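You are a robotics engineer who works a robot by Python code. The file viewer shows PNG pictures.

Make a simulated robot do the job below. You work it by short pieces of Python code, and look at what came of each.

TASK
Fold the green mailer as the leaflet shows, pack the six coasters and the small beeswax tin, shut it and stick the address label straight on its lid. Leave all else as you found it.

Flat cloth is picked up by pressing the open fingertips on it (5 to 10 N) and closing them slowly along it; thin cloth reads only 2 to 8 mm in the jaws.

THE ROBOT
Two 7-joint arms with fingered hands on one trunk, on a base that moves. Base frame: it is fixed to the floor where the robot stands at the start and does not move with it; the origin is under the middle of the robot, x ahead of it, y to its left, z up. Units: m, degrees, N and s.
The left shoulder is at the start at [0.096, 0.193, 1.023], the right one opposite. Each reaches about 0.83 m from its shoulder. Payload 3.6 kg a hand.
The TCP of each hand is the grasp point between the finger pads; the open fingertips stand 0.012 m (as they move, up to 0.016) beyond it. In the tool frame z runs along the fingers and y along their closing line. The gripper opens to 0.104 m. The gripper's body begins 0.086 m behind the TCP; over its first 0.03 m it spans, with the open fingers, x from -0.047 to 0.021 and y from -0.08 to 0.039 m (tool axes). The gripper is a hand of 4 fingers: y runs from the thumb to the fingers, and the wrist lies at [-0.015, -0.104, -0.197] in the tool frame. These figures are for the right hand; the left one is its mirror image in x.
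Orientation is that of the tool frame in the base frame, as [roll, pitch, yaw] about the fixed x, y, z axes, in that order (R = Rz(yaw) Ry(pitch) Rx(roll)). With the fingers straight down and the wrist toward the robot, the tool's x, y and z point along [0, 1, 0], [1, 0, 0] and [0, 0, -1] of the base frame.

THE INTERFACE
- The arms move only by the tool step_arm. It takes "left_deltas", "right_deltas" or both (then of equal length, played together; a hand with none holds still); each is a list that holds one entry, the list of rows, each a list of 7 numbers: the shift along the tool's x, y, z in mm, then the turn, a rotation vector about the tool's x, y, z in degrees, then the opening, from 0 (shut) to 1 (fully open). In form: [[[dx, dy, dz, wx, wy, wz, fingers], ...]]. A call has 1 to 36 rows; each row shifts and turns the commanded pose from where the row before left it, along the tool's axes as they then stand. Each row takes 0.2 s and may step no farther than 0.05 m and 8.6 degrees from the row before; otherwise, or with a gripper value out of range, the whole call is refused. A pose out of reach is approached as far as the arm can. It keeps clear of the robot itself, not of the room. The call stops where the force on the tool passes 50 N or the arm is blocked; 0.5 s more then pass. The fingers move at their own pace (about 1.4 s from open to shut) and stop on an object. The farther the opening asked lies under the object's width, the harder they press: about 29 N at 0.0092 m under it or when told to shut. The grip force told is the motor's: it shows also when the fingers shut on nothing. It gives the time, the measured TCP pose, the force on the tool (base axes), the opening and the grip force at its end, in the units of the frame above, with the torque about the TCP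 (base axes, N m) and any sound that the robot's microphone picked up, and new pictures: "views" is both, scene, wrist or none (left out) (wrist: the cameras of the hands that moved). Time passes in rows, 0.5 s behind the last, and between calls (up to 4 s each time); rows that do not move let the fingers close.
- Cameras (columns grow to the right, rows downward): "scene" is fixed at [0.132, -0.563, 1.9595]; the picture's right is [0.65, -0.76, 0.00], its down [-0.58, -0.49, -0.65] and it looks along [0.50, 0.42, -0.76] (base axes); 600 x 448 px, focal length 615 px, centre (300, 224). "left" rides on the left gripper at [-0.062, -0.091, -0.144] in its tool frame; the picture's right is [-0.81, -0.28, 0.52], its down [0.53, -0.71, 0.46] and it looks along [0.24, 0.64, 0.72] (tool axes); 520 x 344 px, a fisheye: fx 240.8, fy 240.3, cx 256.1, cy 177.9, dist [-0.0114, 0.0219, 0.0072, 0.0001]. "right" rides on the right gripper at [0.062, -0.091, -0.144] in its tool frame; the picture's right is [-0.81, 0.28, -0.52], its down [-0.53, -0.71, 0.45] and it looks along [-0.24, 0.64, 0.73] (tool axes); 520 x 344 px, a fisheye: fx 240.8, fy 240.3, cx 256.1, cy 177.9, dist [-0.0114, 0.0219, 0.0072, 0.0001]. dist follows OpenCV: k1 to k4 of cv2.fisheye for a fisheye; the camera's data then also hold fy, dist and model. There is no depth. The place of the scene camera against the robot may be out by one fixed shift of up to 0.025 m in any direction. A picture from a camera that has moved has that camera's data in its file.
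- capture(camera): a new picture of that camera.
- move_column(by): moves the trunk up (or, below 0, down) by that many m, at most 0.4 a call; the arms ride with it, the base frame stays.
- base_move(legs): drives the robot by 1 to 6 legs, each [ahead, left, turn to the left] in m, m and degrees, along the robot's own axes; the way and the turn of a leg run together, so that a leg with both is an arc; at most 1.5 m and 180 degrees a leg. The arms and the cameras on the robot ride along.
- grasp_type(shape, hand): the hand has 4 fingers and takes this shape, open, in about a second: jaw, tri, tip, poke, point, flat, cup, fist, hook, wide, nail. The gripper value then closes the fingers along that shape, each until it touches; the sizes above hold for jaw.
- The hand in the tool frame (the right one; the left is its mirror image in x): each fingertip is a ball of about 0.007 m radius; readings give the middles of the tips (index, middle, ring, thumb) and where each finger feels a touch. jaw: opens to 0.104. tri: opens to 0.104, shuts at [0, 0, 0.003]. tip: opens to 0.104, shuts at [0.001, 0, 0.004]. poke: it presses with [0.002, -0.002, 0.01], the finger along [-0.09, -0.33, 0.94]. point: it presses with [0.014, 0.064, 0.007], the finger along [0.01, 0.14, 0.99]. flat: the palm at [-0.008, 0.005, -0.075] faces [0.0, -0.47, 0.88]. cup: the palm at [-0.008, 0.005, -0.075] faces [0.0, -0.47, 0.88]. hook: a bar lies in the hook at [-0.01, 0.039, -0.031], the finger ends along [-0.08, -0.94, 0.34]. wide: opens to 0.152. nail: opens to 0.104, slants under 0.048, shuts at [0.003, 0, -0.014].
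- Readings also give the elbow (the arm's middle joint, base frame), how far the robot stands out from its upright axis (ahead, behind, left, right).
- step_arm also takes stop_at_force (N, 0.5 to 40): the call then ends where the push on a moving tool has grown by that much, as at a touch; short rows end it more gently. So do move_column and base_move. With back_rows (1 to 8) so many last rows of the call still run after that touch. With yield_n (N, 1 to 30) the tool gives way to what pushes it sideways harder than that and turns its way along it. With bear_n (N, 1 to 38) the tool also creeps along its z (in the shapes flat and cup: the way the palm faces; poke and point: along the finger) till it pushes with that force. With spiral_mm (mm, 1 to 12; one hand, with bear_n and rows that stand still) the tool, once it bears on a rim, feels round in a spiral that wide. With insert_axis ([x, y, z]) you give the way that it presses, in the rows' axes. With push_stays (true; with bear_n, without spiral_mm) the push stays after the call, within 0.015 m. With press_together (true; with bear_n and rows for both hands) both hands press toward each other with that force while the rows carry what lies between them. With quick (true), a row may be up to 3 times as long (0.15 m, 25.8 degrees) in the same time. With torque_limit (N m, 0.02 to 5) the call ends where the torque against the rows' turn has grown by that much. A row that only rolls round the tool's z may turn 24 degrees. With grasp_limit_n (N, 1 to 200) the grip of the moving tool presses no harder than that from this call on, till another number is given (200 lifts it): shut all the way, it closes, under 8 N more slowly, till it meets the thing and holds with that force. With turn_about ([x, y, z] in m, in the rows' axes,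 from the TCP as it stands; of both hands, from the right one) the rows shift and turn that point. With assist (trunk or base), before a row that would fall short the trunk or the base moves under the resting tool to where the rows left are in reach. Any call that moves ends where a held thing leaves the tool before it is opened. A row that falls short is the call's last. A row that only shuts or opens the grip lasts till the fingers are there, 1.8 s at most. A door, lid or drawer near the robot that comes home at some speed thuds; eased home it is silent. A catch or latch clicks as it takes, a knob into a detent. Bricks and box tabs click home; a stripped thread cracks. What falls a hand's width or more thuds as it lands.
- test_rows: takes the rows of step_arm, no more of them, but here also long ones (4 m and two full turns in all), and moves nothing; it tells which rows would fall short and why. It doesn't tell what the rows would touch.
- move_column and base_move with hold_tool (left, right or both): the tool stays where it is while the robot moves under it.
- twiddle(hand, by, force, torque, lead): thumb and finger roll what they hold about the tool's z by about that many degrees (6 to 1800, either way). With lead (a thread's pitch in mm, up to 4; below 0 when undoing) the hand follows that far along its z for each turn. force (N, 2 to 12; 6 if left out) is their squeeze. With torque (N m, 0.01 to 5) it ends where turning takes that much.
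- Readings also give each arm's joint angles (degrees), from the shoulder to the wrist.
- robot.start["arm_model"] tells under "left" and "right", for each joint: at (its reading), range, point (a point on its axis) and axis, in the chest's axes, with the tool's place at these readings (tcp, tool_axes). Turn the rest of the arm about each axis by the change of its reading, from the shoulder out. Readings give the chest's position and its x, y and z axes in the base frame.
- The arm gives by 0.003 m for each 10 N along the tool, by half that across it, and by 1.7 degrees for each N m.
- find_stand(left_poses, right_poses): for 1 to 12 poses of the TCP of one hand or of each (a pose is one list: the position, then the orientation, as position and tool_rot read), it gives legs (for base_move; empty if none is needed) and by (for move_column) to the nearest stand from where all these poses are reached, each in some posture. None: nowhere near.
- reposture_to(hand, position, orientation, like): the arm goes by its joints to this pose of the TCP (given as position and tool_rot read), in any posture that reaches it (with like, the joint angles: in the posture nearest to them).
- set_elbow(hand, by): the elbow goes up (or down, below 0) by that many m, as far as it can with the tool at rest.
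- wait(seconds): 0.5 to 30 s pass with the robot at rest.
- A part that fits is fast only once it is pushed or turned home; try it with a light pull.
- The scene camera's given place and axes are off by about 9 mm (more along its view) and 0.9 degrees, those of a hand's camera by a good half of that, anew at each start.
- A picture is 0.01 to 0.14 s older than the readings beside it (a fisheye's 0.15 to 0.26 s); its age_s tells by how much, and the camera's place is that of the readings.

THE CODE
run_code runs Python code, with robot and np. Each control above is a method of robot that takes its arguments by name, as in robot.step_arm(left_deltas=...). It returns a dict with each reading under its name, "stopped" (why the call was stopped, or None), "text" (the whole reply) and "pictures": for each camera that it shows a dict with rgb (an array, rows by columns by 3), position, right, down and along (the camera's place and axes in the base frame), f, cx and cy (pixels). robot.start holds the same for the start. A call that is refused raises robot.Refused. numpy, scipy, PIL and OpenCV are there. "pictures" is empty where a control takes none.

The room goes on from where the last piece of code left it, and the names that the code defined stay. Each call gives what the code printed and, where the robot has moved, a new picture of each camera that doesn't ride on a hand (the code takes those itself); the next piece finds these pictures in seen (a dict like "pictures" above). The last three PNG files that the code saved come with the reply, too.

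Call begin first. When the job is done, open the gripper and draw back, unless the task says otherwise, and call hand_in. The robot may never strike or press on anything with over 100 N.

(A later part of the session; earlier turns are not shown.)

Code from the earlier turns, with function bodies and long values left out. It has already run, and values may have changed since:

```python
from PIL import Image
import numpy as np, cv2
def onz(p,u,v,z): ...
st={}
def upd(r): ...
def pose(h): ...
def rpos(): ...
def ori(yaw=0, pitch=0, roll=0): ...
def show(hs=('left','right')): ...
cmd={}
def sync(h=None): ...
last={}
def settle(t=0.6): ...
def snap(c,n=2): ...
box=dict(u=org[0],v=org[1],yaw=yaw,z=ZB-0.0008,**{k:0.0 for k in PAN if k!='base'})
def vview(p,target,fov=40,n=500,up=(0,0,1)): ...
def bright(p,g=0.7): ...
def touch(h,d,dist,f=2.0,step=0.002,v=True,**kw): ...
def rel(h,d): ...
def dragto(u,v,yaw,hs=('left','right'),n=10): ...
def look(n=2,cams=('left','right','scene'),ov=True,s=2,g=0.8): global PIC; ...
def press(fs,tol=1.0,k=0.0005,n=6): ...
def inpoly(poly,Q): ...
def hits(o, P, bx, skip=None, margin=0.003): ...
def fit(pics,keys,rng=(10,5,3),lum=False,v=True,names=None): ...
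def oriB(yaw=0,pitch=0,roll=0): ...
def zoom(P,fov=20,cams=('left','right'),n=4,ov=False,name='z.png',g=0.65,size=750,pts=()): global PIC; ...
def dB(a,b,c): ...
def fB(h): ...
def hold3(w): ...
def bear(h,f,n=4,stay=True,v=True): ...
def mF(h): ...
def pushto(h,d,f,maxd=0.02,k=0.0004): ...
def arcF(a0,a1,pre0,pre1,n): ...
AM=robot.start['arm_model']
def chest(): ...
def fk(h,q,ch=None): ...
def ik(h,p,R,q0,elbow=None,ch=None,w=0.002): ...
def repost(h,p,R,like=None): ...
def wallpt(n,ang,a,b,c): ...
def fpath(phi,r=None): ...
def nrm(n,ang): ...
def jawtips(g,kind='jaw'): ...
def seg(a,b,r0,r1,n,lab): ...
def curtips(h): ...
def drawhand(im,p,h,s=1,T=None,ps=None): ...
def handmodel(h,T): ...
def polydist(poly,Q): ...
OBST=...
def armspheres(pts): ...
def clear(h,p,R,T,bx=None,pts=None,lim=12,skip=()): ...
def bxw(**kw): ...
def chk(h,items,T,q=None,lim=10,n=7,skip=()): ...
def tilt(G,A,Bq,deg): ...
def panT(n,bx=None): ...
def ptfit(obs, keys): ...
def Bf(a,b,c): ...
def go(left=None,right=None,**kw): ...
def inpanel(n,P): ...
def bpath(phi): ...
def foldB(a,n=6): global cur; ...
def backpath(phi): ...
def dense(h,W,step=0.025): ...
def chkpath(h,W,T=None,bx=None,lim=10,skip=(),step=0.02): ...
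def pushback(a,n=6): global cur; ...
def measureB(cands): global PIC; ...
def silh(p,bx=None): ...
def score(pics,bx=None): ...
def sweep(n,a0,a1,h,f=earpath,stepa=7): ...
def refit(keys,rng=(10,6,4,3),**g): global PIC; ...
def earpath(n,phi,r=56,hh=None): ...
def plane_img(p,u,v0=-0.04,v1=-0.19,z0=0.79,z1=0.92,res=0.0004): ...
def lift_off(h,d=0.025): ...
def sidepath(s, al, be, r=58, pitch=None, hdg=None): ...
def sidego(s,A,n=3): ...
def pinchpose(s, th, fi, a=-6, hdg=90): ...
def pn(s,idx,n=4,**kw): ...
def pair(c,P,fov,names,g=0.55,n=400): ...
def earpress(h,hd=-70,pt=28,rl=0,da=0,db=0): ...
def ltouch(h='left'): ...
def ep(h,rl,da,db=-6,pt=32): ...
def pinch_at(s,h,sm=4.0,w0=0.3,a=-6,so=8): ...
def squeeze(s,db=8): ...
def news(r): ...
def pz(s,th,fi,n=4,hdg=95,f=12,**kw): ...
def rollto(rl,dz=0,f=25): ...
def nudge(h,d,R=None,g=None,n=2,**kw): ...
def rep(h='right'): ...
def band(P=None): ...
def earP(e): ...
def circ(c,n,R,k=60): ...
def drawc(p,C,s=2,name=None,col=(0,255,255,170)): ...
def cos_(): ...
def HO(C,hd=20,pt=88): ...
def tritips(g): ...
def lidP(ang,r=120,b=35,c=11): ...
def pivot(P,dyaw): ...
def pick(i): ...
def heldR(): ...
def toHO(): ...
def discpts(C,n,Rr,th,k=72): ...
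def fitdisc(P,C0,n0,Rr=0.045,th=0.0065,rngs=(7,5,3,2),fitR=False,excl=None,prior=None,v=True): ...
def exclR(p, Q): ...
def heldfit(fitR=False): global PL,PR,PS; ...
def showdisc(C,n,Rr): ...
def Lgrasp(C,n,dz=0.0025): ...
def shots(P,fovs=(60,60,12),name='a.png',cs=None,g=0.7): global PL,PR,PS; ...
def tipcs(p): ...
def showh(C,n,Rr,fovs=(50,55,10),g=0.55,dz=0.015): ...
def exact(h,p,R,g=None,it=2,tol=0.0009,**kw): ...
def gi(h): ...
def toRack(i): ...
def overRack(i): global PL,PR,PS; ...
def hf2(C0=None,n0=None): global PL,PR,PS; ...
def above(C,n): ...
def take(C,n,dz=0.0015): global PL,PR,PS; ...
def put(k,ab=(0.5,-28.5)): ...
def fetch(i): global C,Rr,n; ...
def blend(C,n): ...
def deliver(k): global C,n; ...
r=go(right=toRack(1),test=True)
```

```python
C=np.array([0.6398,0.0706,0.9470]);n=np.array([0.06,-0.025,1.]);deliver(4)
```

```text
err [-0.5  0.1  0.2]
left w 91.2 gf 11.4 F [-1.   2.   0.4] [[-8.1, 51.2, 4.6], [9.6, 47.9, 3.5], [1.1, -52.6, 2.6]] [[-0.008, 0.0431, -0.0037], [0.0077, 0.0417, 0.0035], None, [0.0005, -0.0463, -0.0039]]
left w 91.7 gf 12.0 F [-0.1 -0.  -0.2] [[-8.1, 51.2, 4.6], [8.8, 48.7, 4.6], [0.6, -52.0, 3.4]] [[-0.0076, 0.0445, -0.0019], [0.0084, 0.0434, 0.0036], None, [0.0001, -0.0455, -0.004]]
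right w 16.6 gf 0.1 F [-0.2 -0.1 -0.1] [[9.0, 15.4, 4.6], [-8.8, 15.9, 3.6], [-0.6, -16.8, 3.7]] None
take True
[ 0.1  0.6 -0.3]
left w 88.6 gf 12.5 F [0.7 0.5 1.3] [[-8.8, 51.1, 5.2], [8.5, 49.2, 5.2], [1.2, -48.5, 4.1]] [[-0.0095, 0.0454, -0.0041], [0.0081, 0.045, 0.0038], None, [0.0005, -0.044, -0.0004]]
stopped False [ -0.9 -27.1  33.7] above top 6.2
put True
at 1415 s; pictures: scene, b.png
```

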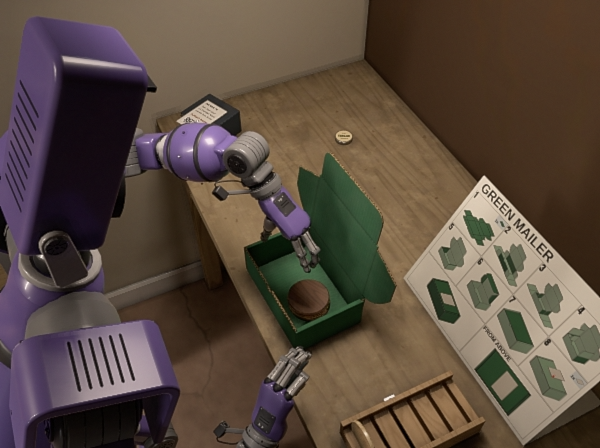

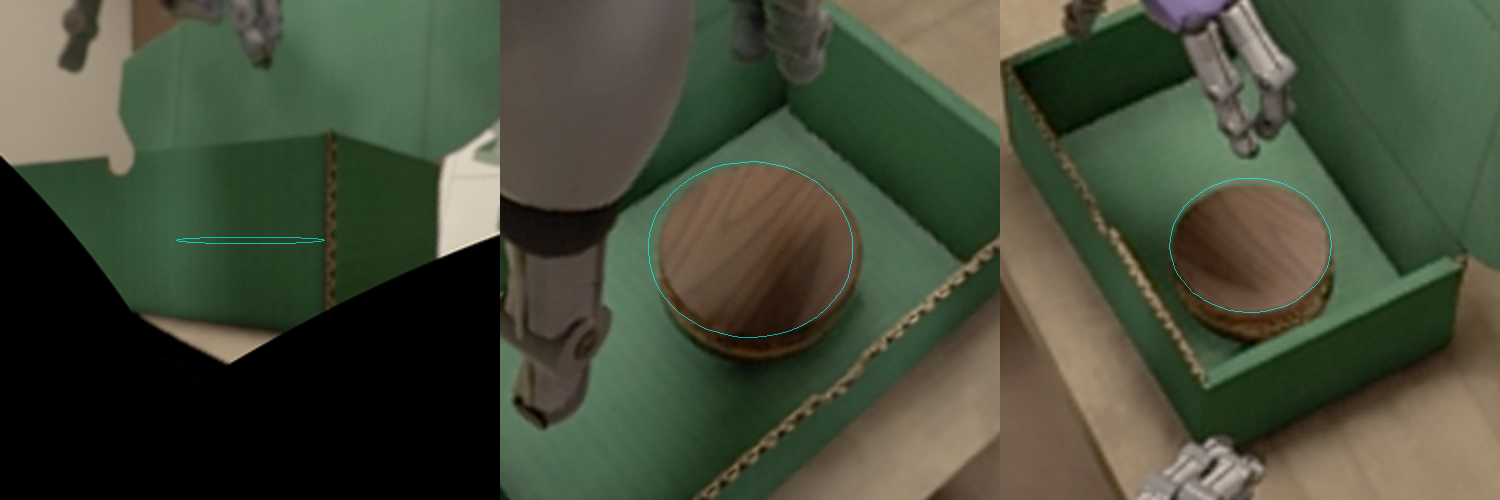

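```python
r=go(right=toRack(0),test=True)
if 'every row is in reach' in r['text']: fetch(0)
```

```text
every row is in reach
right fingertips at the last pose, as now bent (base frame): [[0.544, -0.363, 0.911], [0.537, -0.38, 0.911], [0.51, -0.385, 0.97], [0.512, -0.359, 0.912]]
[-0.7125  0.002  -0.1   ]
down None None
grip [-0.9  0.  -0.1] 18.5 [[7.6, 8.3, 2.9], [-8.6, 9.9, 3.1], [0.6, -7.5, 1.2]] [[0.0083, 0.005, 0.0026], [-0.0085, 0.0053, 0.0038], None, [-0.001, -0.0023, 0.0029]]
lift [-0.5  0.1 -0. ] None [[7.6, 8.3, 2.9], [-9.9, 9.5, 3.5], [0.6, -7.5, 1.2]]
right w 7.6 gf 17.6 F [ 0.4 -0.2 -0.5] [[7.6, 8.3, 2.9], [-8.7, 9.1, 1.9], [0.6, -7.9, 2.3]] [[0.0083, 0.004, 0.0029], [-0.0094, 0.0047, 0.0022], None, [-0.0002, -0.0028, 0.0022]]
disc [0.6415 0.0701 0.9503] n [ 0.079 -0.026  0.997] R 0.0445 pts [29, 49, 48] med 0.31
 in tool [-1.7  0.1 26.3] [-0.062  0.994  0.091]
at 1435 s; pictures: scene, b.png, a.png
```

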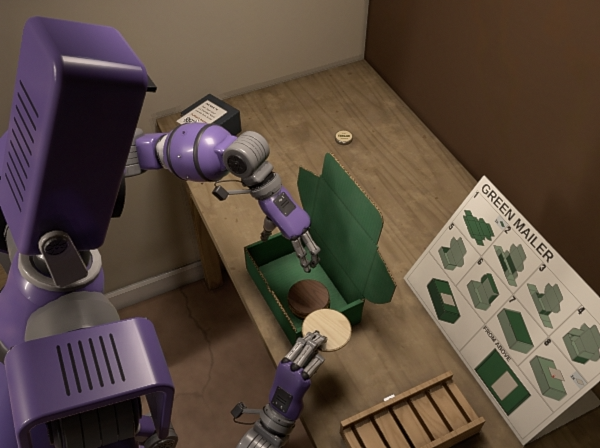

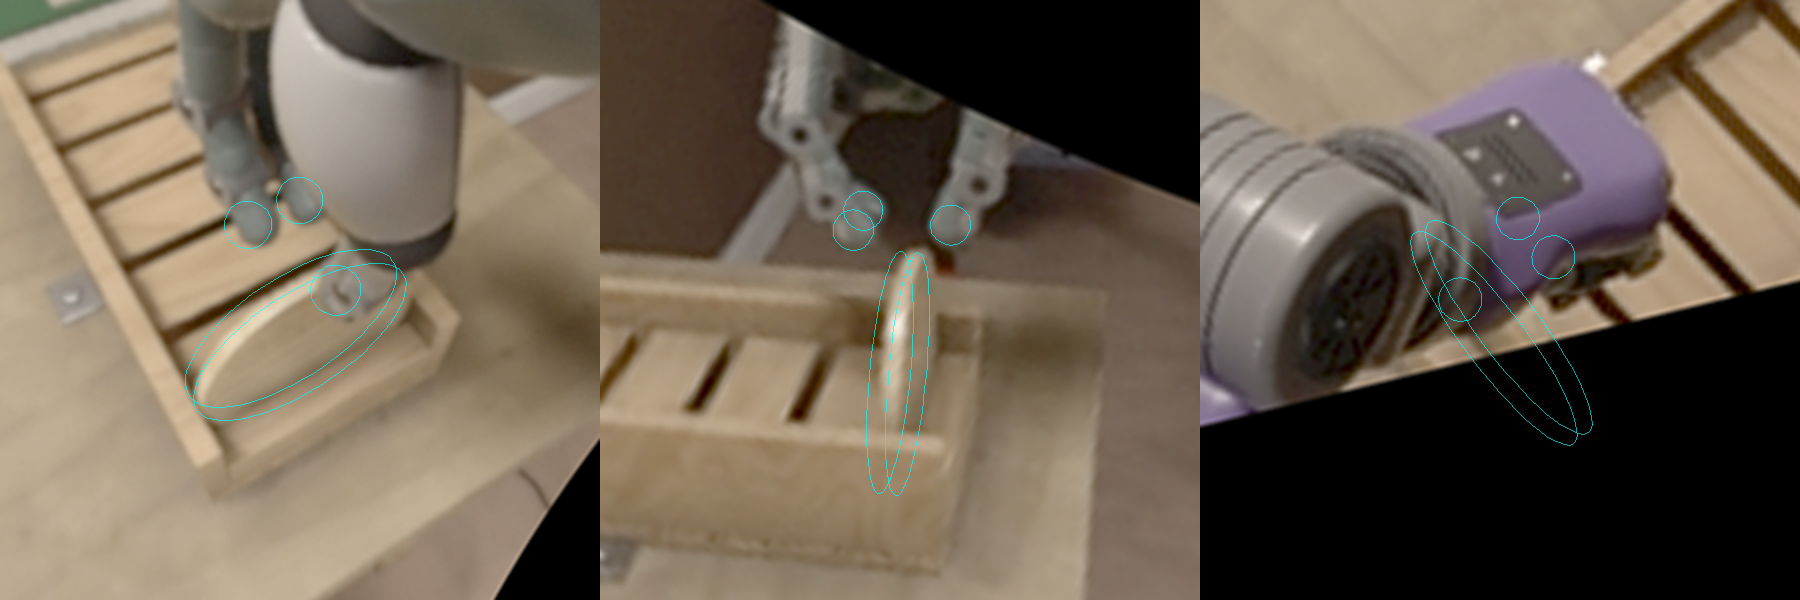

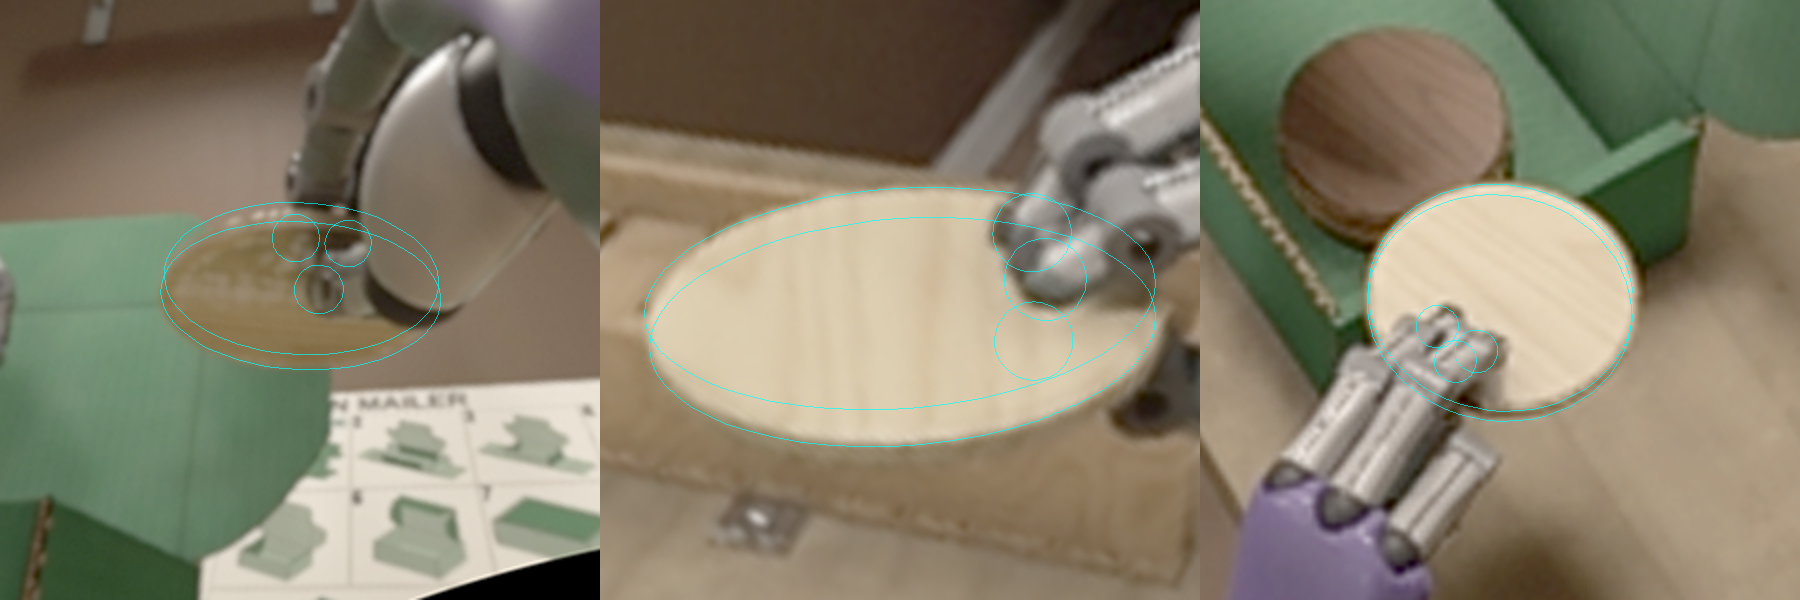

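```python
C=np.array([0.6418,0.0708,0.9486]);n=np.array([0.065,-0.02,1.]);deliver(5)
```

```text
err [0.5 0.7 0.6]
left w 86.9 gf 12.1 F [-0.1  3.2  0.4] [[-9.2, 48.6, 3.8], [9.4, 46.0, 4.2], [-0.4, -50.9, 4.6]] [[-0.0089, 0.0436, -0.0019], [0.0083, 0.0436, -0.0019], None, [-0.0005, -0.0452, -0.0007]]
left w 86.8 gf 11.6 F [-1.1 -0.3  0.2] [[-9.3, 48.8, 4.1], [9.4, 46.0, 4.2], [-0.2, -50.7, 3.6]] [[-0.0093, 0.0452, -0.0023], [0.0076, 0.0437, -0.0028], None, [0.0003, -0.0431, -0.0009]]
right w 18.1 gf 0.1 F [ 1.2 -0.9  0.8] [[8.9, 16.0, 4.9], [-7.9, 15.9, 4.4], [0.2, -17.3, 3.3]] None
take True
[-1.2  0.6 -0. ]
left w 83.6 gf 12.2 F [0.2 0.3 1.9] [[-9.3, 47.7, 3.9], [8.6, 44.9, 2.7], [-0.4, -50.0, 3.3]] [[-0.009, 0.0446, -0.0022], [0.0067, 0.0433, 0.0028], None, [0.0001, -0.0447, -0.0016]]
stopped True [  1.1 -27.4  46.4] above top 12.4
put True
at 1476 s; pictures: scene, b.png
```

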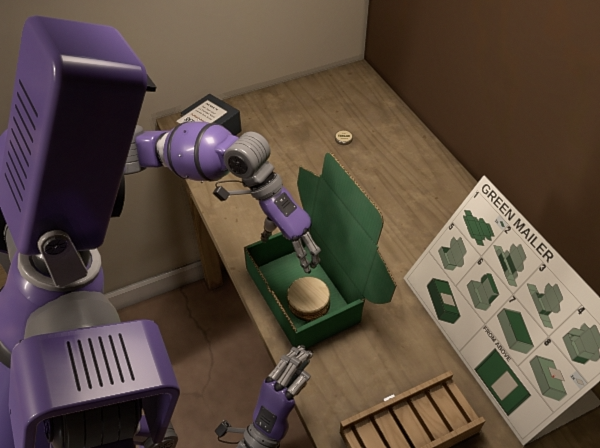

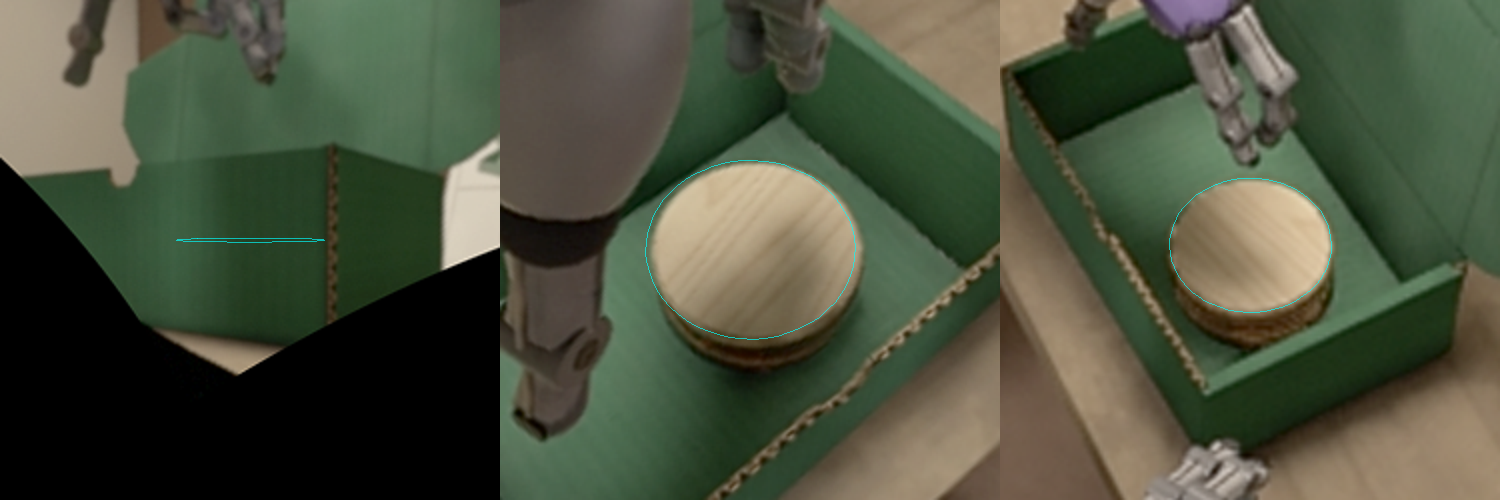

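```python
print(st['stands out'],rpos(),st['trunk travel left (down, up)'])
WR=[(np.array([0.56,0.0,1.04]),ori(15,60),0.5),(np.array([0.56,-0.06,1.06]),ori(5,45)),(None,None,None,2)]
WL=[(np.array([0.63,0.34,1.02]),ori(-45,10),0.75),(np.array([0.60,0.38,1.04]),ori(-15,25)),(None,None,None,2)]
chkpath('right',WR,lim=30);chkpath('left',WL,lim=30)
go(left=WL,right=WR,test=True)
print(OBST)
```

```text
[0.504, 0.26, 0.499, 0.406] (array([0.2025, 0.1416]), array([ 2261.7016, -3227.2341,  2685.6904])) [-0.454, 0.082]
n 12 ikerr 77 elb v -0.29..-0.17 [-28  49  12 141  85  19 -43] []
n 11 ikerr 30 elb v 0.58..0.65 [ 63 101 -58 141  30 -23  65] []
left hand would fall short: row 9, 10 (row 9: joint 4 at its end (1 is at the shoulder); short by 0.008 m and 5.0 degrees; the last pose is in reach with the trunk moved by 0.05 m; with assist the robot looks for a place from which the rows are in reach)
right hand would fall short: row 5, 6, 7, 8, 9, 10 (row 5: joint 4 at its end (1 is at the shoulder); short by 0.022 m and 7.0 degrees; the last pose is in reach with the trunk moved by -0.35 m; with assist the robot looks for a place from which the rows are in reach)
left fingertips at the last pose, as now bent (base frame): [[0.74, 0.055, 1.061], [0.752, 0.068, 1.06], [0.696, 0.134, 1.087], [0.662, 0.13, 1.012]]
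right fingertips at the last pose, as now bent (base frame): [[0.501, -0.284, 1.07], [0.495, -0.3, 1.07], [0.434, -0.296, 1.096], [0.475, -0.284, 1.048]]
{'disp': ([(652, 777), (747, 818), (705, 925), (575, 870), (595, 805)], 885), 'tin': ([(955, 650), (1010, 650), (1010, 700), (955, 700)], 818), 'rack': ([(605, -55), (852, -55), (852, -172), (605, -172)], 852), 'coast': ([(610, -72), (845, -72), (845, -158), (610, -158)], 898)}
at 1476 s; pictures: scene
```

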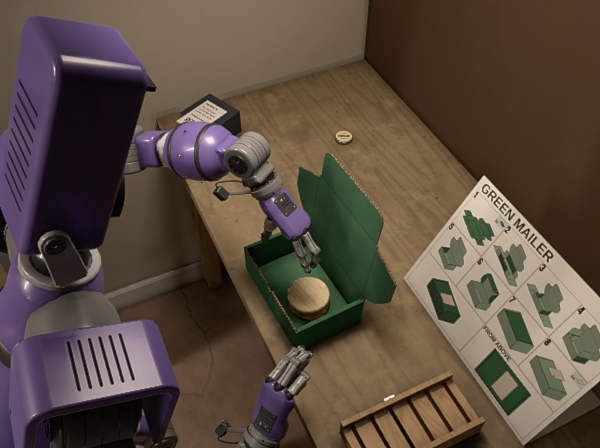

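```python
del OBST['coast']
WR=[(np.array([0.60,-0.05,0.98]),ori(15,65),0.5),(np.array([0.60,-0.19,0.99]),ori(0,45)),(None,None,None,2)]
WL=[(np.array([0.64,0.36,0.98]),ori(-40,8),0.75),(np.array([0.67,0.44,0.98]),ori(0,15)),(None,None,None,2)]
chkpath('right',WR,lim=30);chkpath('left',WL,lim=30)
r=go(left=WL,right=WR,test=True)
```

```text
n 15 ikerr 0 elb v -0.21..-0.18 [-15  24  30 139  36 -26   2] []
n 12 ikerr 0 elb v 0.58..0.64 [ 30  78 -19 132  31 -56  58] [(22, 9, 'wL/indextip'), (22, 9, 'wL/middletip'), (25, 9, 'wL/middle'), (26, 9, 'wL/index')]
every row is in reach
left fingertips at the last pose, as now bent (base frame): [[0.84, 0.09, 0.991], [0.848, 0.106, 0.99], [0.783, 0.153, 1.031], [0.739, 0.145, 0.962]]
right fingertips at the last pose, as now bent (base frame): [[0.483, -0.42, 1.001], [0.476, -0.436, 1.001], [0.416, -0.427, 1.027], [0.458, -0.418, 0.978]]
at 1476 s; pictures: scene
```

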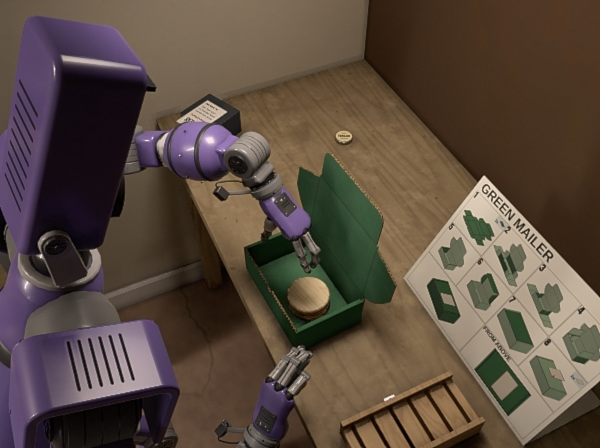

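```python
WL=[(np.array([0.63,0.36,0.98]),ori(-40,8),0.75),(np.array([0.655,0.46,0.98]),ori(0,20)),(None,None,None,2)]
r=go(left=WL,right=WR,step=0.02,ang=6)
r=upd(robot.set_elbow(hand='left',by=-0.1));settle();sync();show();print(st['stands out'],st['robot x, y, heading'])
```

```text
left p [0.6549 0.4595 0.9809] z [ 0.34 -0.   -0.94] y [0.94 0.   0.34] F [0.3 0.1 0.3] w 0.076 gf 0.0 elb [0.28 0.65 1.23] q [ 29  94 -30 134  14 -43  83]
right p [ 0.6004 -0.1911  0.991 ] z [ 0.71 -0.   -0.71] y [ 0.71 -0.    0.71] F [-0.2 -0.2  0.9] w 0.051 gf 0.1 elb [ 0.11 -0.19  0.99] q [-14  23  30 139  38 -27   0]
  err right [ 0.4167 -1.1194  1.    ] 0.2
left p [0.6539 0.4595 0.9799] z [ 0.34  0.   -0.94] y [0.94 0.   0.34] F [ 0.3  0.5 -0.3] w 0.076 gf 0.1 elb [0.27 0.65 1.21] q [ 103   92 -102  134   17  -44   78]
right p [ 0.6008 -0.1919  0.992 ] z [ 0.71 -0.   -0.71] y [ 0.71 -0.    0.71] F [-0.5 -0.2  0.2] w 0.0508 gf 0.1 elb [ 0.11 -0.18  0.98] q [-14  23  31 140  39 -28  -2]
[0.514, 0.26, 0.572, 0.408] [0.243, 0.0449, -24.4]
at 1483 s; pictures: scene
```

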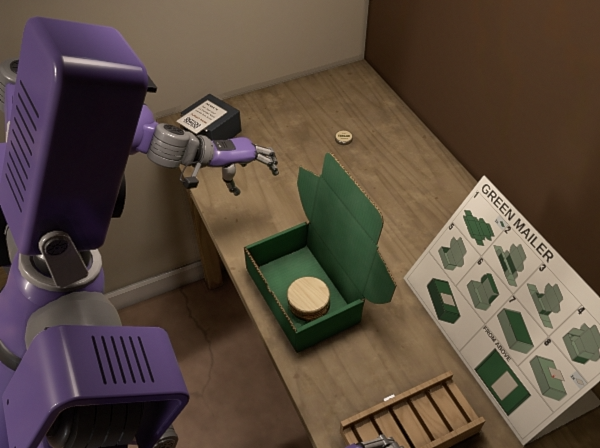

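```python
print(AM['left']['range'])
p,R=pose('left')
for q0 in ([20,30,0,130,0,-60,0],[30,50,-20,130,40,-60,30],[0,10,20,130,-20,-60,0]):
    for el in (np.array([0.25,0.45,0.95]),np.array([0.25,0.55,1.0])):
        q,e,pts=ik('left',p,R,np.array(q0,float),elbow=el,w=0.01);print(q.round(),round(e,1),pts[3].round(2))
```

```text
[[-66.0, 170.0], [-23.0, 147.0], [-147.0, 147.0], [2.0, 144.0], [-164.0, 164.0], [-115.0, 115.0], [-172.0, 172.0]]
[ 20.  23.  22. 134.  31. -79.   2.] 0.0 [0.27 0.47 0.94]
[ 13.  41.  16. 134.  33. -68.  20.] 0.0 [0.24 0.55 0.99]
[ 19.  25.  21. 134.  31. -78.   3.] 0.0 [0.27 0.47 0.95]
[ 12.  43.  16. 134.  33. -67.  22.] 0.0 [0.24 0.55 1.  ]
[ 20.  22.  22. 134.  31. -80.   1.] 0.0 [0.27 0.46 0.94]
[ 13.  41.  16. 134.  33. -68.  20.] 0.0 [0.24 0.54 0.99]
at 1483 s; pictures: none, as the robot has not moved
```

```python
def jsim(h,q1,N=13):
    q0=np.array(st[h+'_joint angles']);o=[]
    for t in np.linspace(0,1,N):
        a,A,pts=fk(h,q0+(q1-q0)*t,chest());c=clear(h,a,A,curtips(h),box,pts,60)
        print('%.2f'%t,a.round(3),'elb',pts[3].round(2),c[:2])
qT,_,_=ik('left',p,R,np.array([15,35,18,134,32,-72,15.]),w=0.02);print(qT.round());jsim('left',qT)
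```

```text
[ 15.  35.  18. 134.  32. -72.  14.]
0.00 [0.655 0.46  0.981] elb [0.27 0.65 1.22] [(50, 'wL', 'indextip'), (53, 'wL', 'index')]
0.08 [0.671 0.433 0.992] elb [0.3  0.64 1.21] [(35, 'wL', 'middletip'), (37, 'wL', 'middle')]
0.17 [0.684 0.404 1.002] elb [0.32 0.64 1.2 ] [(27, 'wL', 'middletip'), (30, 'wL', 'middle')]
0.25 [0.694 0.375 1.011] elb [0.34 0.63 1.18] [(23, 'lid', 'middletip'), (23, 'wL', 'middletip')]
0.33 [0.701 0.35  1.021] elb [0.35 0.63 1.16] [(20, 'lid', 'middletip'), (20, 'tuck', 'middletip')]
0.42 [0.705 0.331 1.029] elb [0.36 0.62 1.14] [(18, 'tuck', 'middletip'), (21, 'tuck', 'middle')]
0.50 [0.708 0.32  1.037] elb [0.37 0.61 1.11] [(18, 'tuck', 'middletip'), (20, 'tuck', 'middle')]
0.58 [0.71  0.319 1.041] elb [0.36 0.59 1.08] [(17, 'tuck', 'middletip'), (20, 'tuck', 'middle')]
0.67 [0.71  0.328 1.042] elb [0.35 0.58 1.06] [(16, 'tuck', 'middletip'), (19, 'tuck', 'middle')]
0.75 [0.706 0.348 1.036] elb [0.33 0.57 1.03] [(17, 'tuck', 'middletip'), (20, 'tuck', 'middle')]
0.83 [0.697 0.378 1.024] elb [0.31 0.55 1.01] [(25, 'lid', 'middletip'), (25, 'tuck', 'indextip')]
0.92 [0.681 0.416 1.005] elb [0.28 0.54 0.99] [(30, 'wL', 'middletip'), (32, 'wL', 'indextip')]
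1.00 [0.654 0.46  0.98 ] elb [0.25 0.52 0.97] [(50, 'wL', 'indextip'), (53, 'wL', 'index')]
at 1483 s; pictures: none, as the robot has not moved
```

```python
p,R=pose('left')
p2=p+np.array([-0.005,0.02,-0.01])
for q0 in ([5,80,-5,134,20,-45,65],[5,70,0,134,25,-50,55]):
    qT,e,pts=ik('left',p2,R,np.array(q0,float),w=0.05);print(qT.round(),e,pts[3].round(2));jsim('left',qT,7)
```

```text
[-11.  72.  19. 132.  27. -46.  53.] 0.09571920661067125 [0.23 0.63 1.14]
0.00 [0.655 0.46  0.981] elb [0.27 0.65 1.22] [(50, 'wL', 'indextip'), (53, 'wL', 'index')]
0.17 [0.664 0.438 0.983] elb [0.29 0.65 1.21] [(40, 'wL', 'middletip'), (42, 'wL', 'indextip')]
0.33 [0.67  0.417 0.982] elb [0.3  0.64 1.2 ] [(35, 'wL', 'middletip'), (37, 'wL', 'middle')]
0.50 [0.672 0.405 0.98 ] elb [0.3  0.64 1.18] [(34, 'wL', 'middletip'), (36, 'wL', 'middle')]
0.67 [0.67  0.409 0.977] elb [0.29 0.64 1.16] [(34, 'wL', 'middletip'), (36, 'wL', 'middle')]
0.83 [0.664 0.434 0.973] elb [0.26 0.64 1.14] [(38, 'wL', 'middletip'), (40, 'wL', 'middle')]
1.00 [0.649 0.48  0.97 ] elb [0.23 0.63 1.14] []
[ -7.  68.  18. 132.  29. -48.  47.] 0.06170199023440466 [0.23 0.63 1.12]
0.00 [0.655 0.46  0.981] elb [0.27 0.65 1.22] [(50, 'wL', 'indextip'), (53, 'wL', 'index')]
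0.17 [0.666 0.434 0.984] elb [0.29 0.65 1.21] [(38, 'wL', 'middletip'), (40, 'wL', 'middle')]
0.33 [0.673 0.408 0.985] elb [0.31 0.64 1.19] [(33, 'wL', 'middletip'), (35, 'wL', 'middle')]
0.50 [0.676 0.394 0.984] elb [0.31 0.64 1.17] [(32, 'wL', 'middletip'), (34, 'wL', 'middle')]
0.67 [0.675 0.399 0.981] elb [0.29 0.63 1.14] [(32, 'wL', 'middletip'), (34, 'wL', 'middle')]
0.83 [0.667 0.428 0.976] elb [0.27 0.63 1.12] [(36, 'wL', 'middletip'), (37, 'wL', 'middle')]
1.00 [0.649 0.48  0.97 ] elb [0.23 0.63 1.12] []
at 1483 s; pictures: none, as the robot has not moved
```

```python
def drive(legs,**kw):
    r=upd(robot.base_move(legs=legs,**kw));last['r']=r;news(r);settle();sync();print(rpos()[0].round(4),st['robot x, y, heading'],st['stands out']);show()
drive([[0,0.12,0]])
p,R=pose('left');qT,e,pts=ik('left',p+[-0.005,0.01,0],R,np.array([5,70,0,134,25,-50,55.]),w=0.05);jsim('left',qT,7)
repost('left',p+[-0.005,0.01,0],R,like=qT)
r=upd(robot.set_elbow(hand='left',by=-0.13));settle();sync();show();print(st['stands out'])
```

```text
[0.1976 0.2641] [0.2893, 0.1584, -24.7] [0.514, 0.26, 0.572, 0.408]
left p [0.6547 0.5794 0.98  ] z [ 0.34 -0.   -0.94] y [0.94 0.   0.34] F [-0.   0.1  0.2] w 0.076 gf 0.1 elb [0.27 0.77 1.22] q [ 103   92 -102  134   17  -44   78]
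right p [ 0.6019 -0.0716  0.9915] z [ 0.71  0.   -0.71] y [0.71 0.   0.71] F [-0.3 -0.5 -0.2] w 0.0508 gf 0.1 elb [ 0.11 -0.07  0.99] q [-14  23  31 140  39 -28  -2]
0.00 [0.655 0.579 0.98 ] elb [0.27 0.77 1.22] []
0.17 [0.665 0.554 0.985] elb [0.29 0.76 1.21] []
0.33 [0.672 0.529 0.987] elb [0.31 0.76 1.19] []
0.50 [0.675 0.515 0.988] elb [0.31 0.76 1.17] []
0.67 [0.673 0.518 0.987] elb [0.3  0.75 1.15] []
0.83 [0.666 0.543 0.984] elb [0.27 0.75 1.13] []
1.00 [0.65  0.589 0.98 ] elb [0.23 0.75 1.12] []
left p [0.6494 0.5902 0.9811] z [ 0.34 -0.   -0.94] y [0.94 0.   0.34] F [ 0.3 -0.1 -0.6] w 0.076 gf 0.1 elb [0.23 0.74 1.11] q [ -3  68  16 134  30 -51  47]
left p [0.6504 0.5899 0.9804] z [ 0.34 -0.   -0.94] y [0.94 0.   0.34] F [-0.3  0.9  0.6] w 0.076 gf 0.0 elb [0.24 0.65 0.98] q [ 12  38  20 134  35 -69  15]
right p [ 0.6019 -0.0716  0.9915] z [ 0.71  0.   -0.71] y [0.71 0.   0.71] F [-0.  -0.7 -0.1] w 0.0508 gf 0.1 elb [ 0.11 -0.07  0.98] q [-14  23  31 140  39 -28  -1]
[0.509, 0.26, 0.465, 0.407]
at 1492 s; pictures: scene
```

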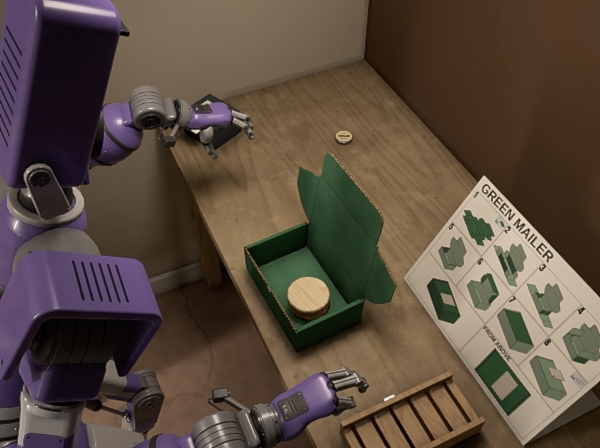

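```python
go(right=[(cmd['right'][0]+[0,-0.07,0],None),(None,None,None,2)],v=False)
drive([[0.09,0.10,0]])
TIN=np.array([0.98,0.675,0.808])
W=[(np.array([0.85,0.68,0.97]),ori(0,10),0.75),(TIN+[-0.02,0,0.10],ori(0,0)),(None,None,None,2)]
chkpath('left',W,lim=40);r=go(left=W+[(TIN+[0,0,0.005],None)],test=True)
```

```text
[0.2943 0.3622] [0.418, 0.2076, -24.6] [0.509, 0.26, 0.465, 0.478]
left p [0.7395 0.6925 0.981 ] z [ 0.34 -0.   -0.94] y [0.94 0.   0.34] F [-0.4 -0.3 -0.3] w 0.076 gf 0.1 elb [0.33 0.76 0.98] q [ 12  38  20 134  35 -69  15]
right p [ 0.6938 -0.0388  0.9926] z [ 0.71  0.   -0.71] y [0.71 0.   0.71] F [ 0.  -0.8  0.3] w 0.0508 gf 0.1 elb [ 0.19 -0.03  1.04] q [-22  36  38 130  53 -15  -2]
n 15 ikerr 0 elb v 0.68..0.76 [ 69  25 -15  64  29 -69   2] []
every row is in reach
left fingertips at the last pose, as now bent (base frame): [[1.21, 0.18, 0.808], [1.217, 0.197, 0.808], [1.175, 0.233, 0.867], [1.129, 0.227, 0.809]]
at 1496 s; pictures: scene
```

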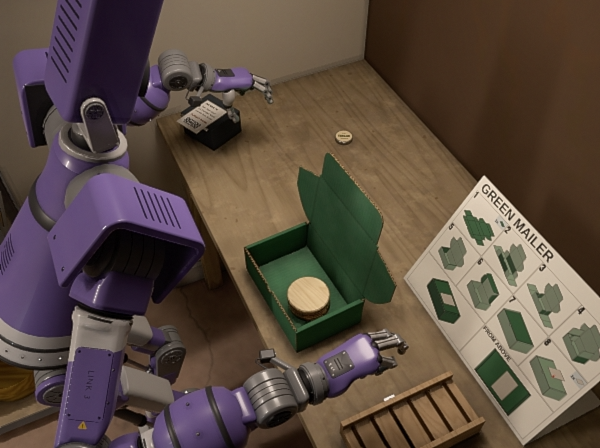

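```python
go(left=[W[0],(None,None,None,2)],v=False);settle();T1=snap('left',3)
go(left=[(TIN+[-0.03,-0.02,0.06],ori(0,0)),(None,None,None,2)],step=0.02,v=False);settle();T2=snap('left',3);TS=snap('scene',3)
cs=[circ(TIN+[0,0,s],np.array([0,0,1.]),0.024) for s in (-0.0075,0.0075)]
ims=[drawc(vview(bright(p,0.8),TIN,f,300),cs,2) for p,f in ((T1,20),(T2,30),(TS,4))]
im=Image.new('RGB',(1800,600));[im.paste(x,(600*i,0)) for i,x in enumerate(ims)];im.save('a.png')
Image.fromarray(T2['rgb'].astype(np.uint8)).resize((1040,688),Image.LANCZOS).save('b.png');show(['left'])
```

```text
left p [0.9494 0.6552 0.8658] z [ 0.  0. -1.] y [ 1. -0.  0.] F [ 0.1  1.  -0.1] w 0.076 gf 0.1 elb [0.56 0.68 1.03] q [ 64  25 -18  66  28 -65   5]
at 1500 s; pictures: scene, a.png, b.png
```

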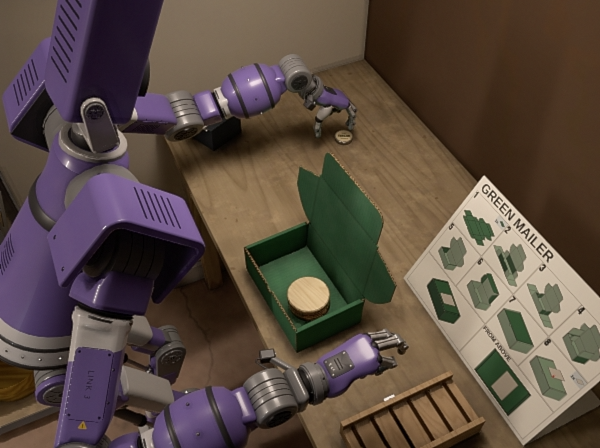

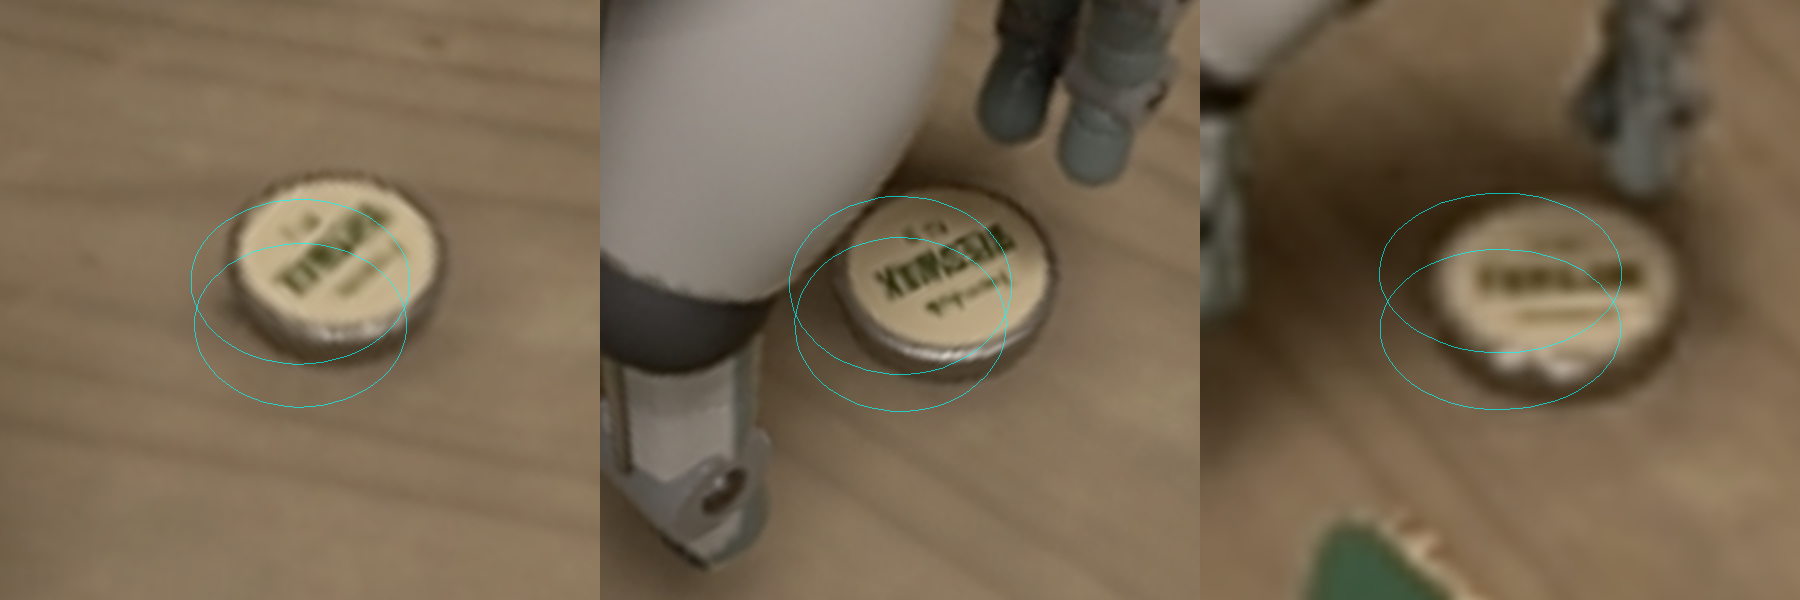

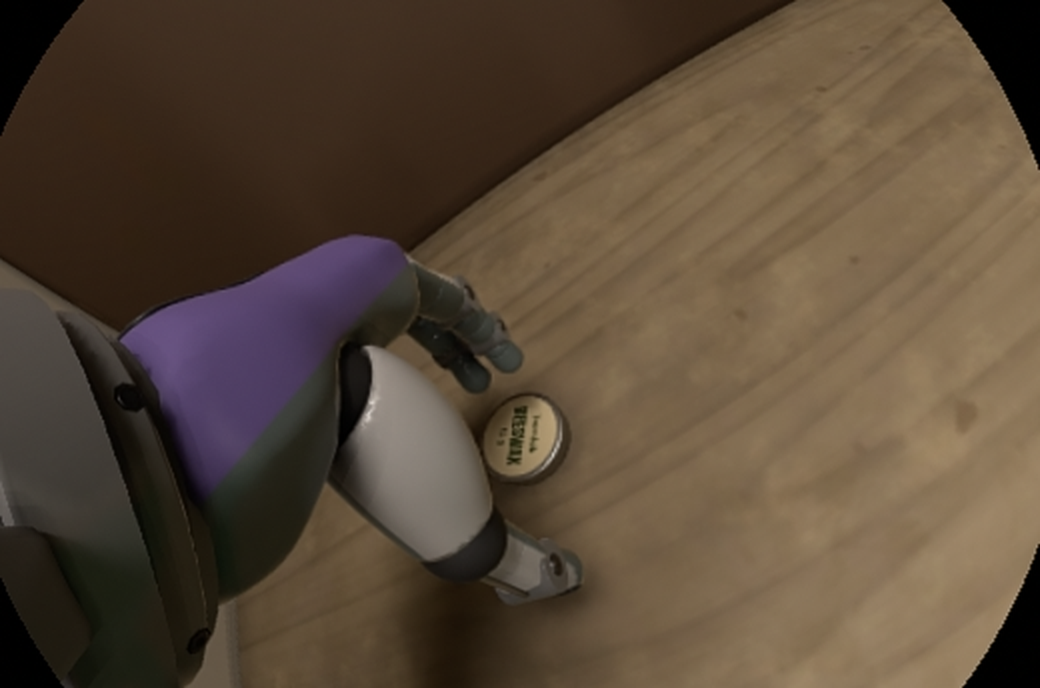

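```python
V=[vview(p,TIN,f,300) for p,f in ((T1,20),(T2,30),(TS,4))]
uv=[(335/2,250/2),(350/2,265/2),(360/2,278/2)]
for z in (0.811,0.814,0.817): print(z,[onz(v,*x,z).round(4) for v,x in zip(V,uv)])
Ct,nt,Rt=fitdisc([T1,T2],np.array([0.992,0.669,0.8075]),np.array([0,0,1.]),Rr=0.0235,th=0.013,fitR=True,rngs=(4,3,2),prior=lambda C,n,r:np.array([(C[2]-0.807)*1000,n[0]*100,n[1]*100]))
cs=[circ(Ct+[0,0,s],np.array([0,0,1.]),Rt) for s in (-0.0065,0.0065)]
ims=[drawc(vview(bright(p,0.8),TIN,f,300),cs,2) for p,f in ((T1,20),(T2,30),(TS,4))]
im=Image.new('RGB',(1800,600));[im.paste(x,(600*i,0)) for i,x in enumerate(ims)];im.save('a.png')
```

```text
0.811 [array([0.9939, 0.6704, 0.811 ]), array([0.9926, 0.6703, 0.811 ]), array([0.992 , 0.6721, 0.811 ])]
0.814 [array([0.9913, 0.6698, 0.814 ]), array([0.9907, 0.6691, 0.814 ]), array([0.9903, 0.6691, 0.814 ])]
0.817 [array([0.9886, 0.6692, 0.817 ]), array([0.9887, 0.6679, 0.817 ]), array([0.9886, 0.6661, 0.817 ])]
disc [0.989  0.6691 0.8091] n [-0.031 -0.002  1.   ] R 0.0220 pts [69, 74] med 0.12
at 1500 s; pictures: a.png
```

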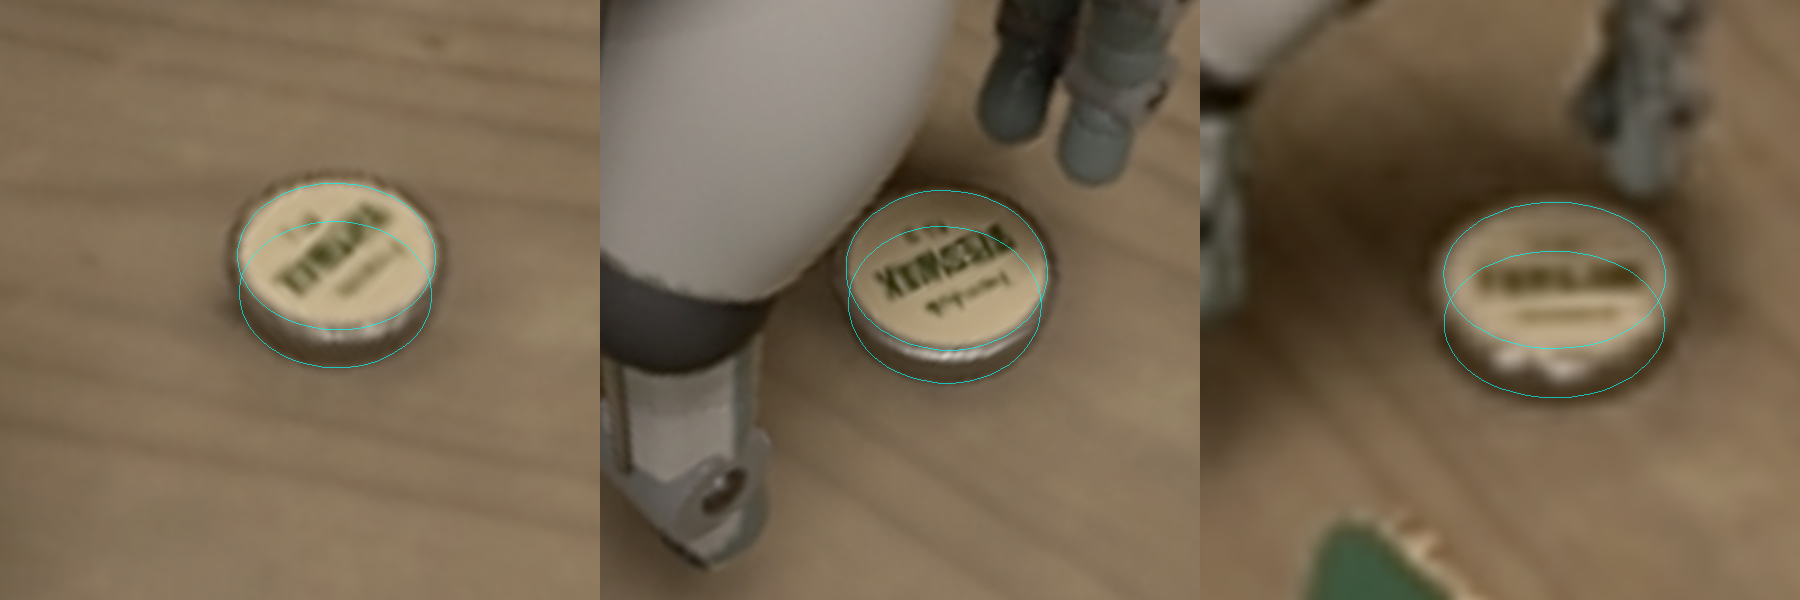

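```python
TIN=np.array([0.9905,0.669,0.807])
print(exact('left',np.array([TIN[0]+0.001,TIN[1],0.84]),ori(0,0),0.68)[1])
r=touch('left',[0,0,-1],0.03,f=3.0,step=0.002,v=False);print(bool(r['stopped']),pose('left')[0],r.get('left_touch'))
if pose('left')[0][2]<0.818:
    r=go(left=[(cmd['left'][0]+[0,0,0.001],None),(None,None,0.25,4),(None,None,None,4)],v=False,grasp_limit_n=10);news(r);gi('left')
    r=go(left=[(cmd['left'][0]+[0,0,0.03],None),(None,None,None,3)],step=0.006,v=False);news(r);gi('left')
shots(pose('left')[0],fovs=(20,45,7))
```

```text
[0.4929 0.2293 0.7   ]
False [0.9908 0.6683 0.8117] [None, [0.011, 0.042, 0.012], None, None]
NEWS ['stopped in row 7 (left hand): the held thing left the tool; the commanded pose is now the measured one']
left w 24.1 gf 0.0 F [ 0.6 -0.5  1.2] [[-7.6, 19.9, 4.7], [8.7, 20.5, 3.9], [-0.1, -20.6, 2.3]] [None, None, None, [-0.0042, -0.0231, 0.0115]]
left w 26.2 gf 0.1 F [ 0.2  0.4 -0.4] [[-7.6, 19.9, 4.7], [8.7, 20.5, 3.9], [-0.3, -21.4, 3.1]] None
at 1511 s; pictures: scene, a.png
```

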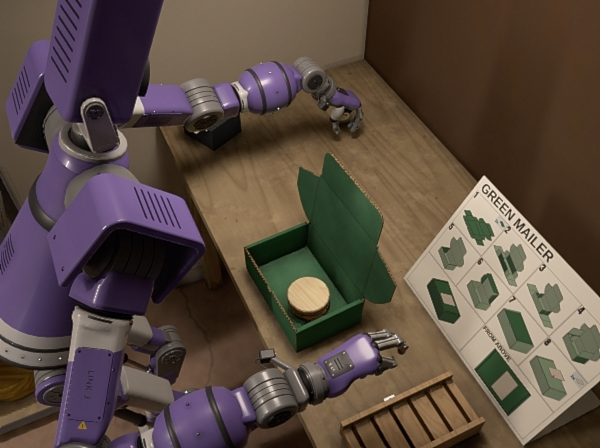

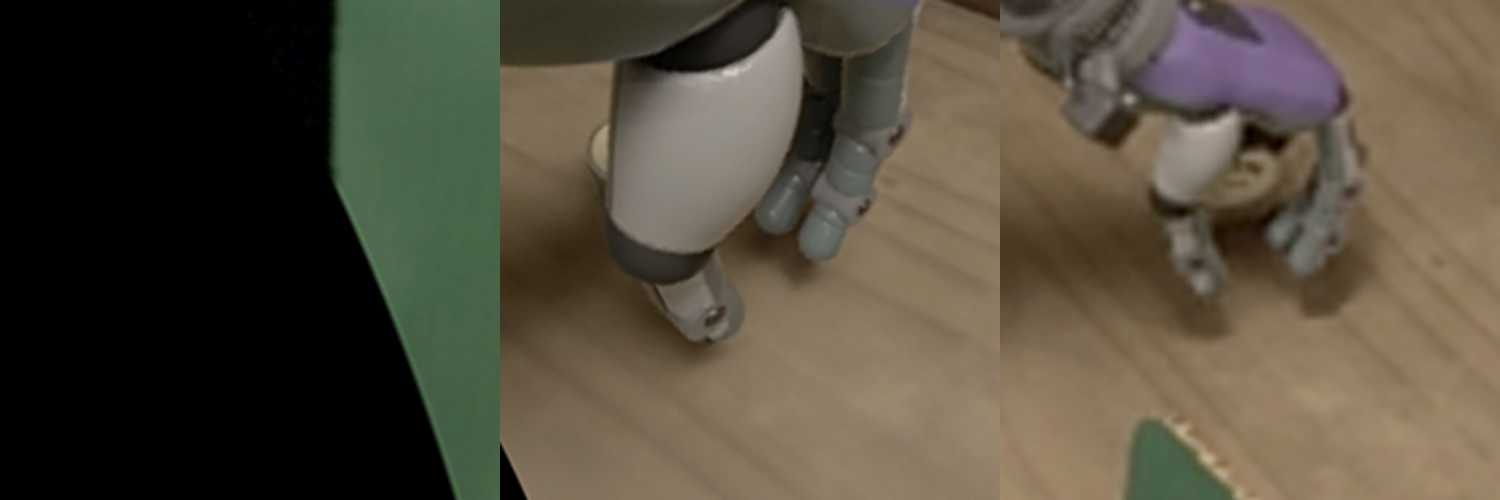

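```python
go(left=[(np.array([0.985,0.67,0.88]),None,0.75),(np.array([0.95,0.71,0.88]),None),(None,None,None,2)],step=0.02,v=False);settle();T1=snap('left',3)
go(left=[(np.array([0.93,0.76,0.90]),None),(None,None,None,2)],step=0.02,v=False);settle();T2=snap('left',3);TS=snap('scene',3)
TIN=np.array([1.0,0.74,0.807])
cs=[circ(TIN+[0,0,s],np.array([0,0,1.]),0.024) for s in (-0.007,0.007)]
ims=[drawc(vview(bright(p,0.8),TIN,f,300),cs,2) for p,f in ((T1,40),(T2,40),(TS,8))]
im=Image.new('RGB',(1800,600));[im.paste(x,(600*i,0)) for i,x in enumerate(ims)];im.save('a.png');show(['left'])
```

```text
left p [0.9319 0.76   0.8987] z [ 0.  0. -1.] y [1.   0.01 0.  ] F [0.6 0.1 0. ] w 0.0787 gf 0.1 elb [0.54 0.72 1.05] q [ 66  34 -11  63  38 -67  -7]
at 1515 s; pictures: scene, a.png
```

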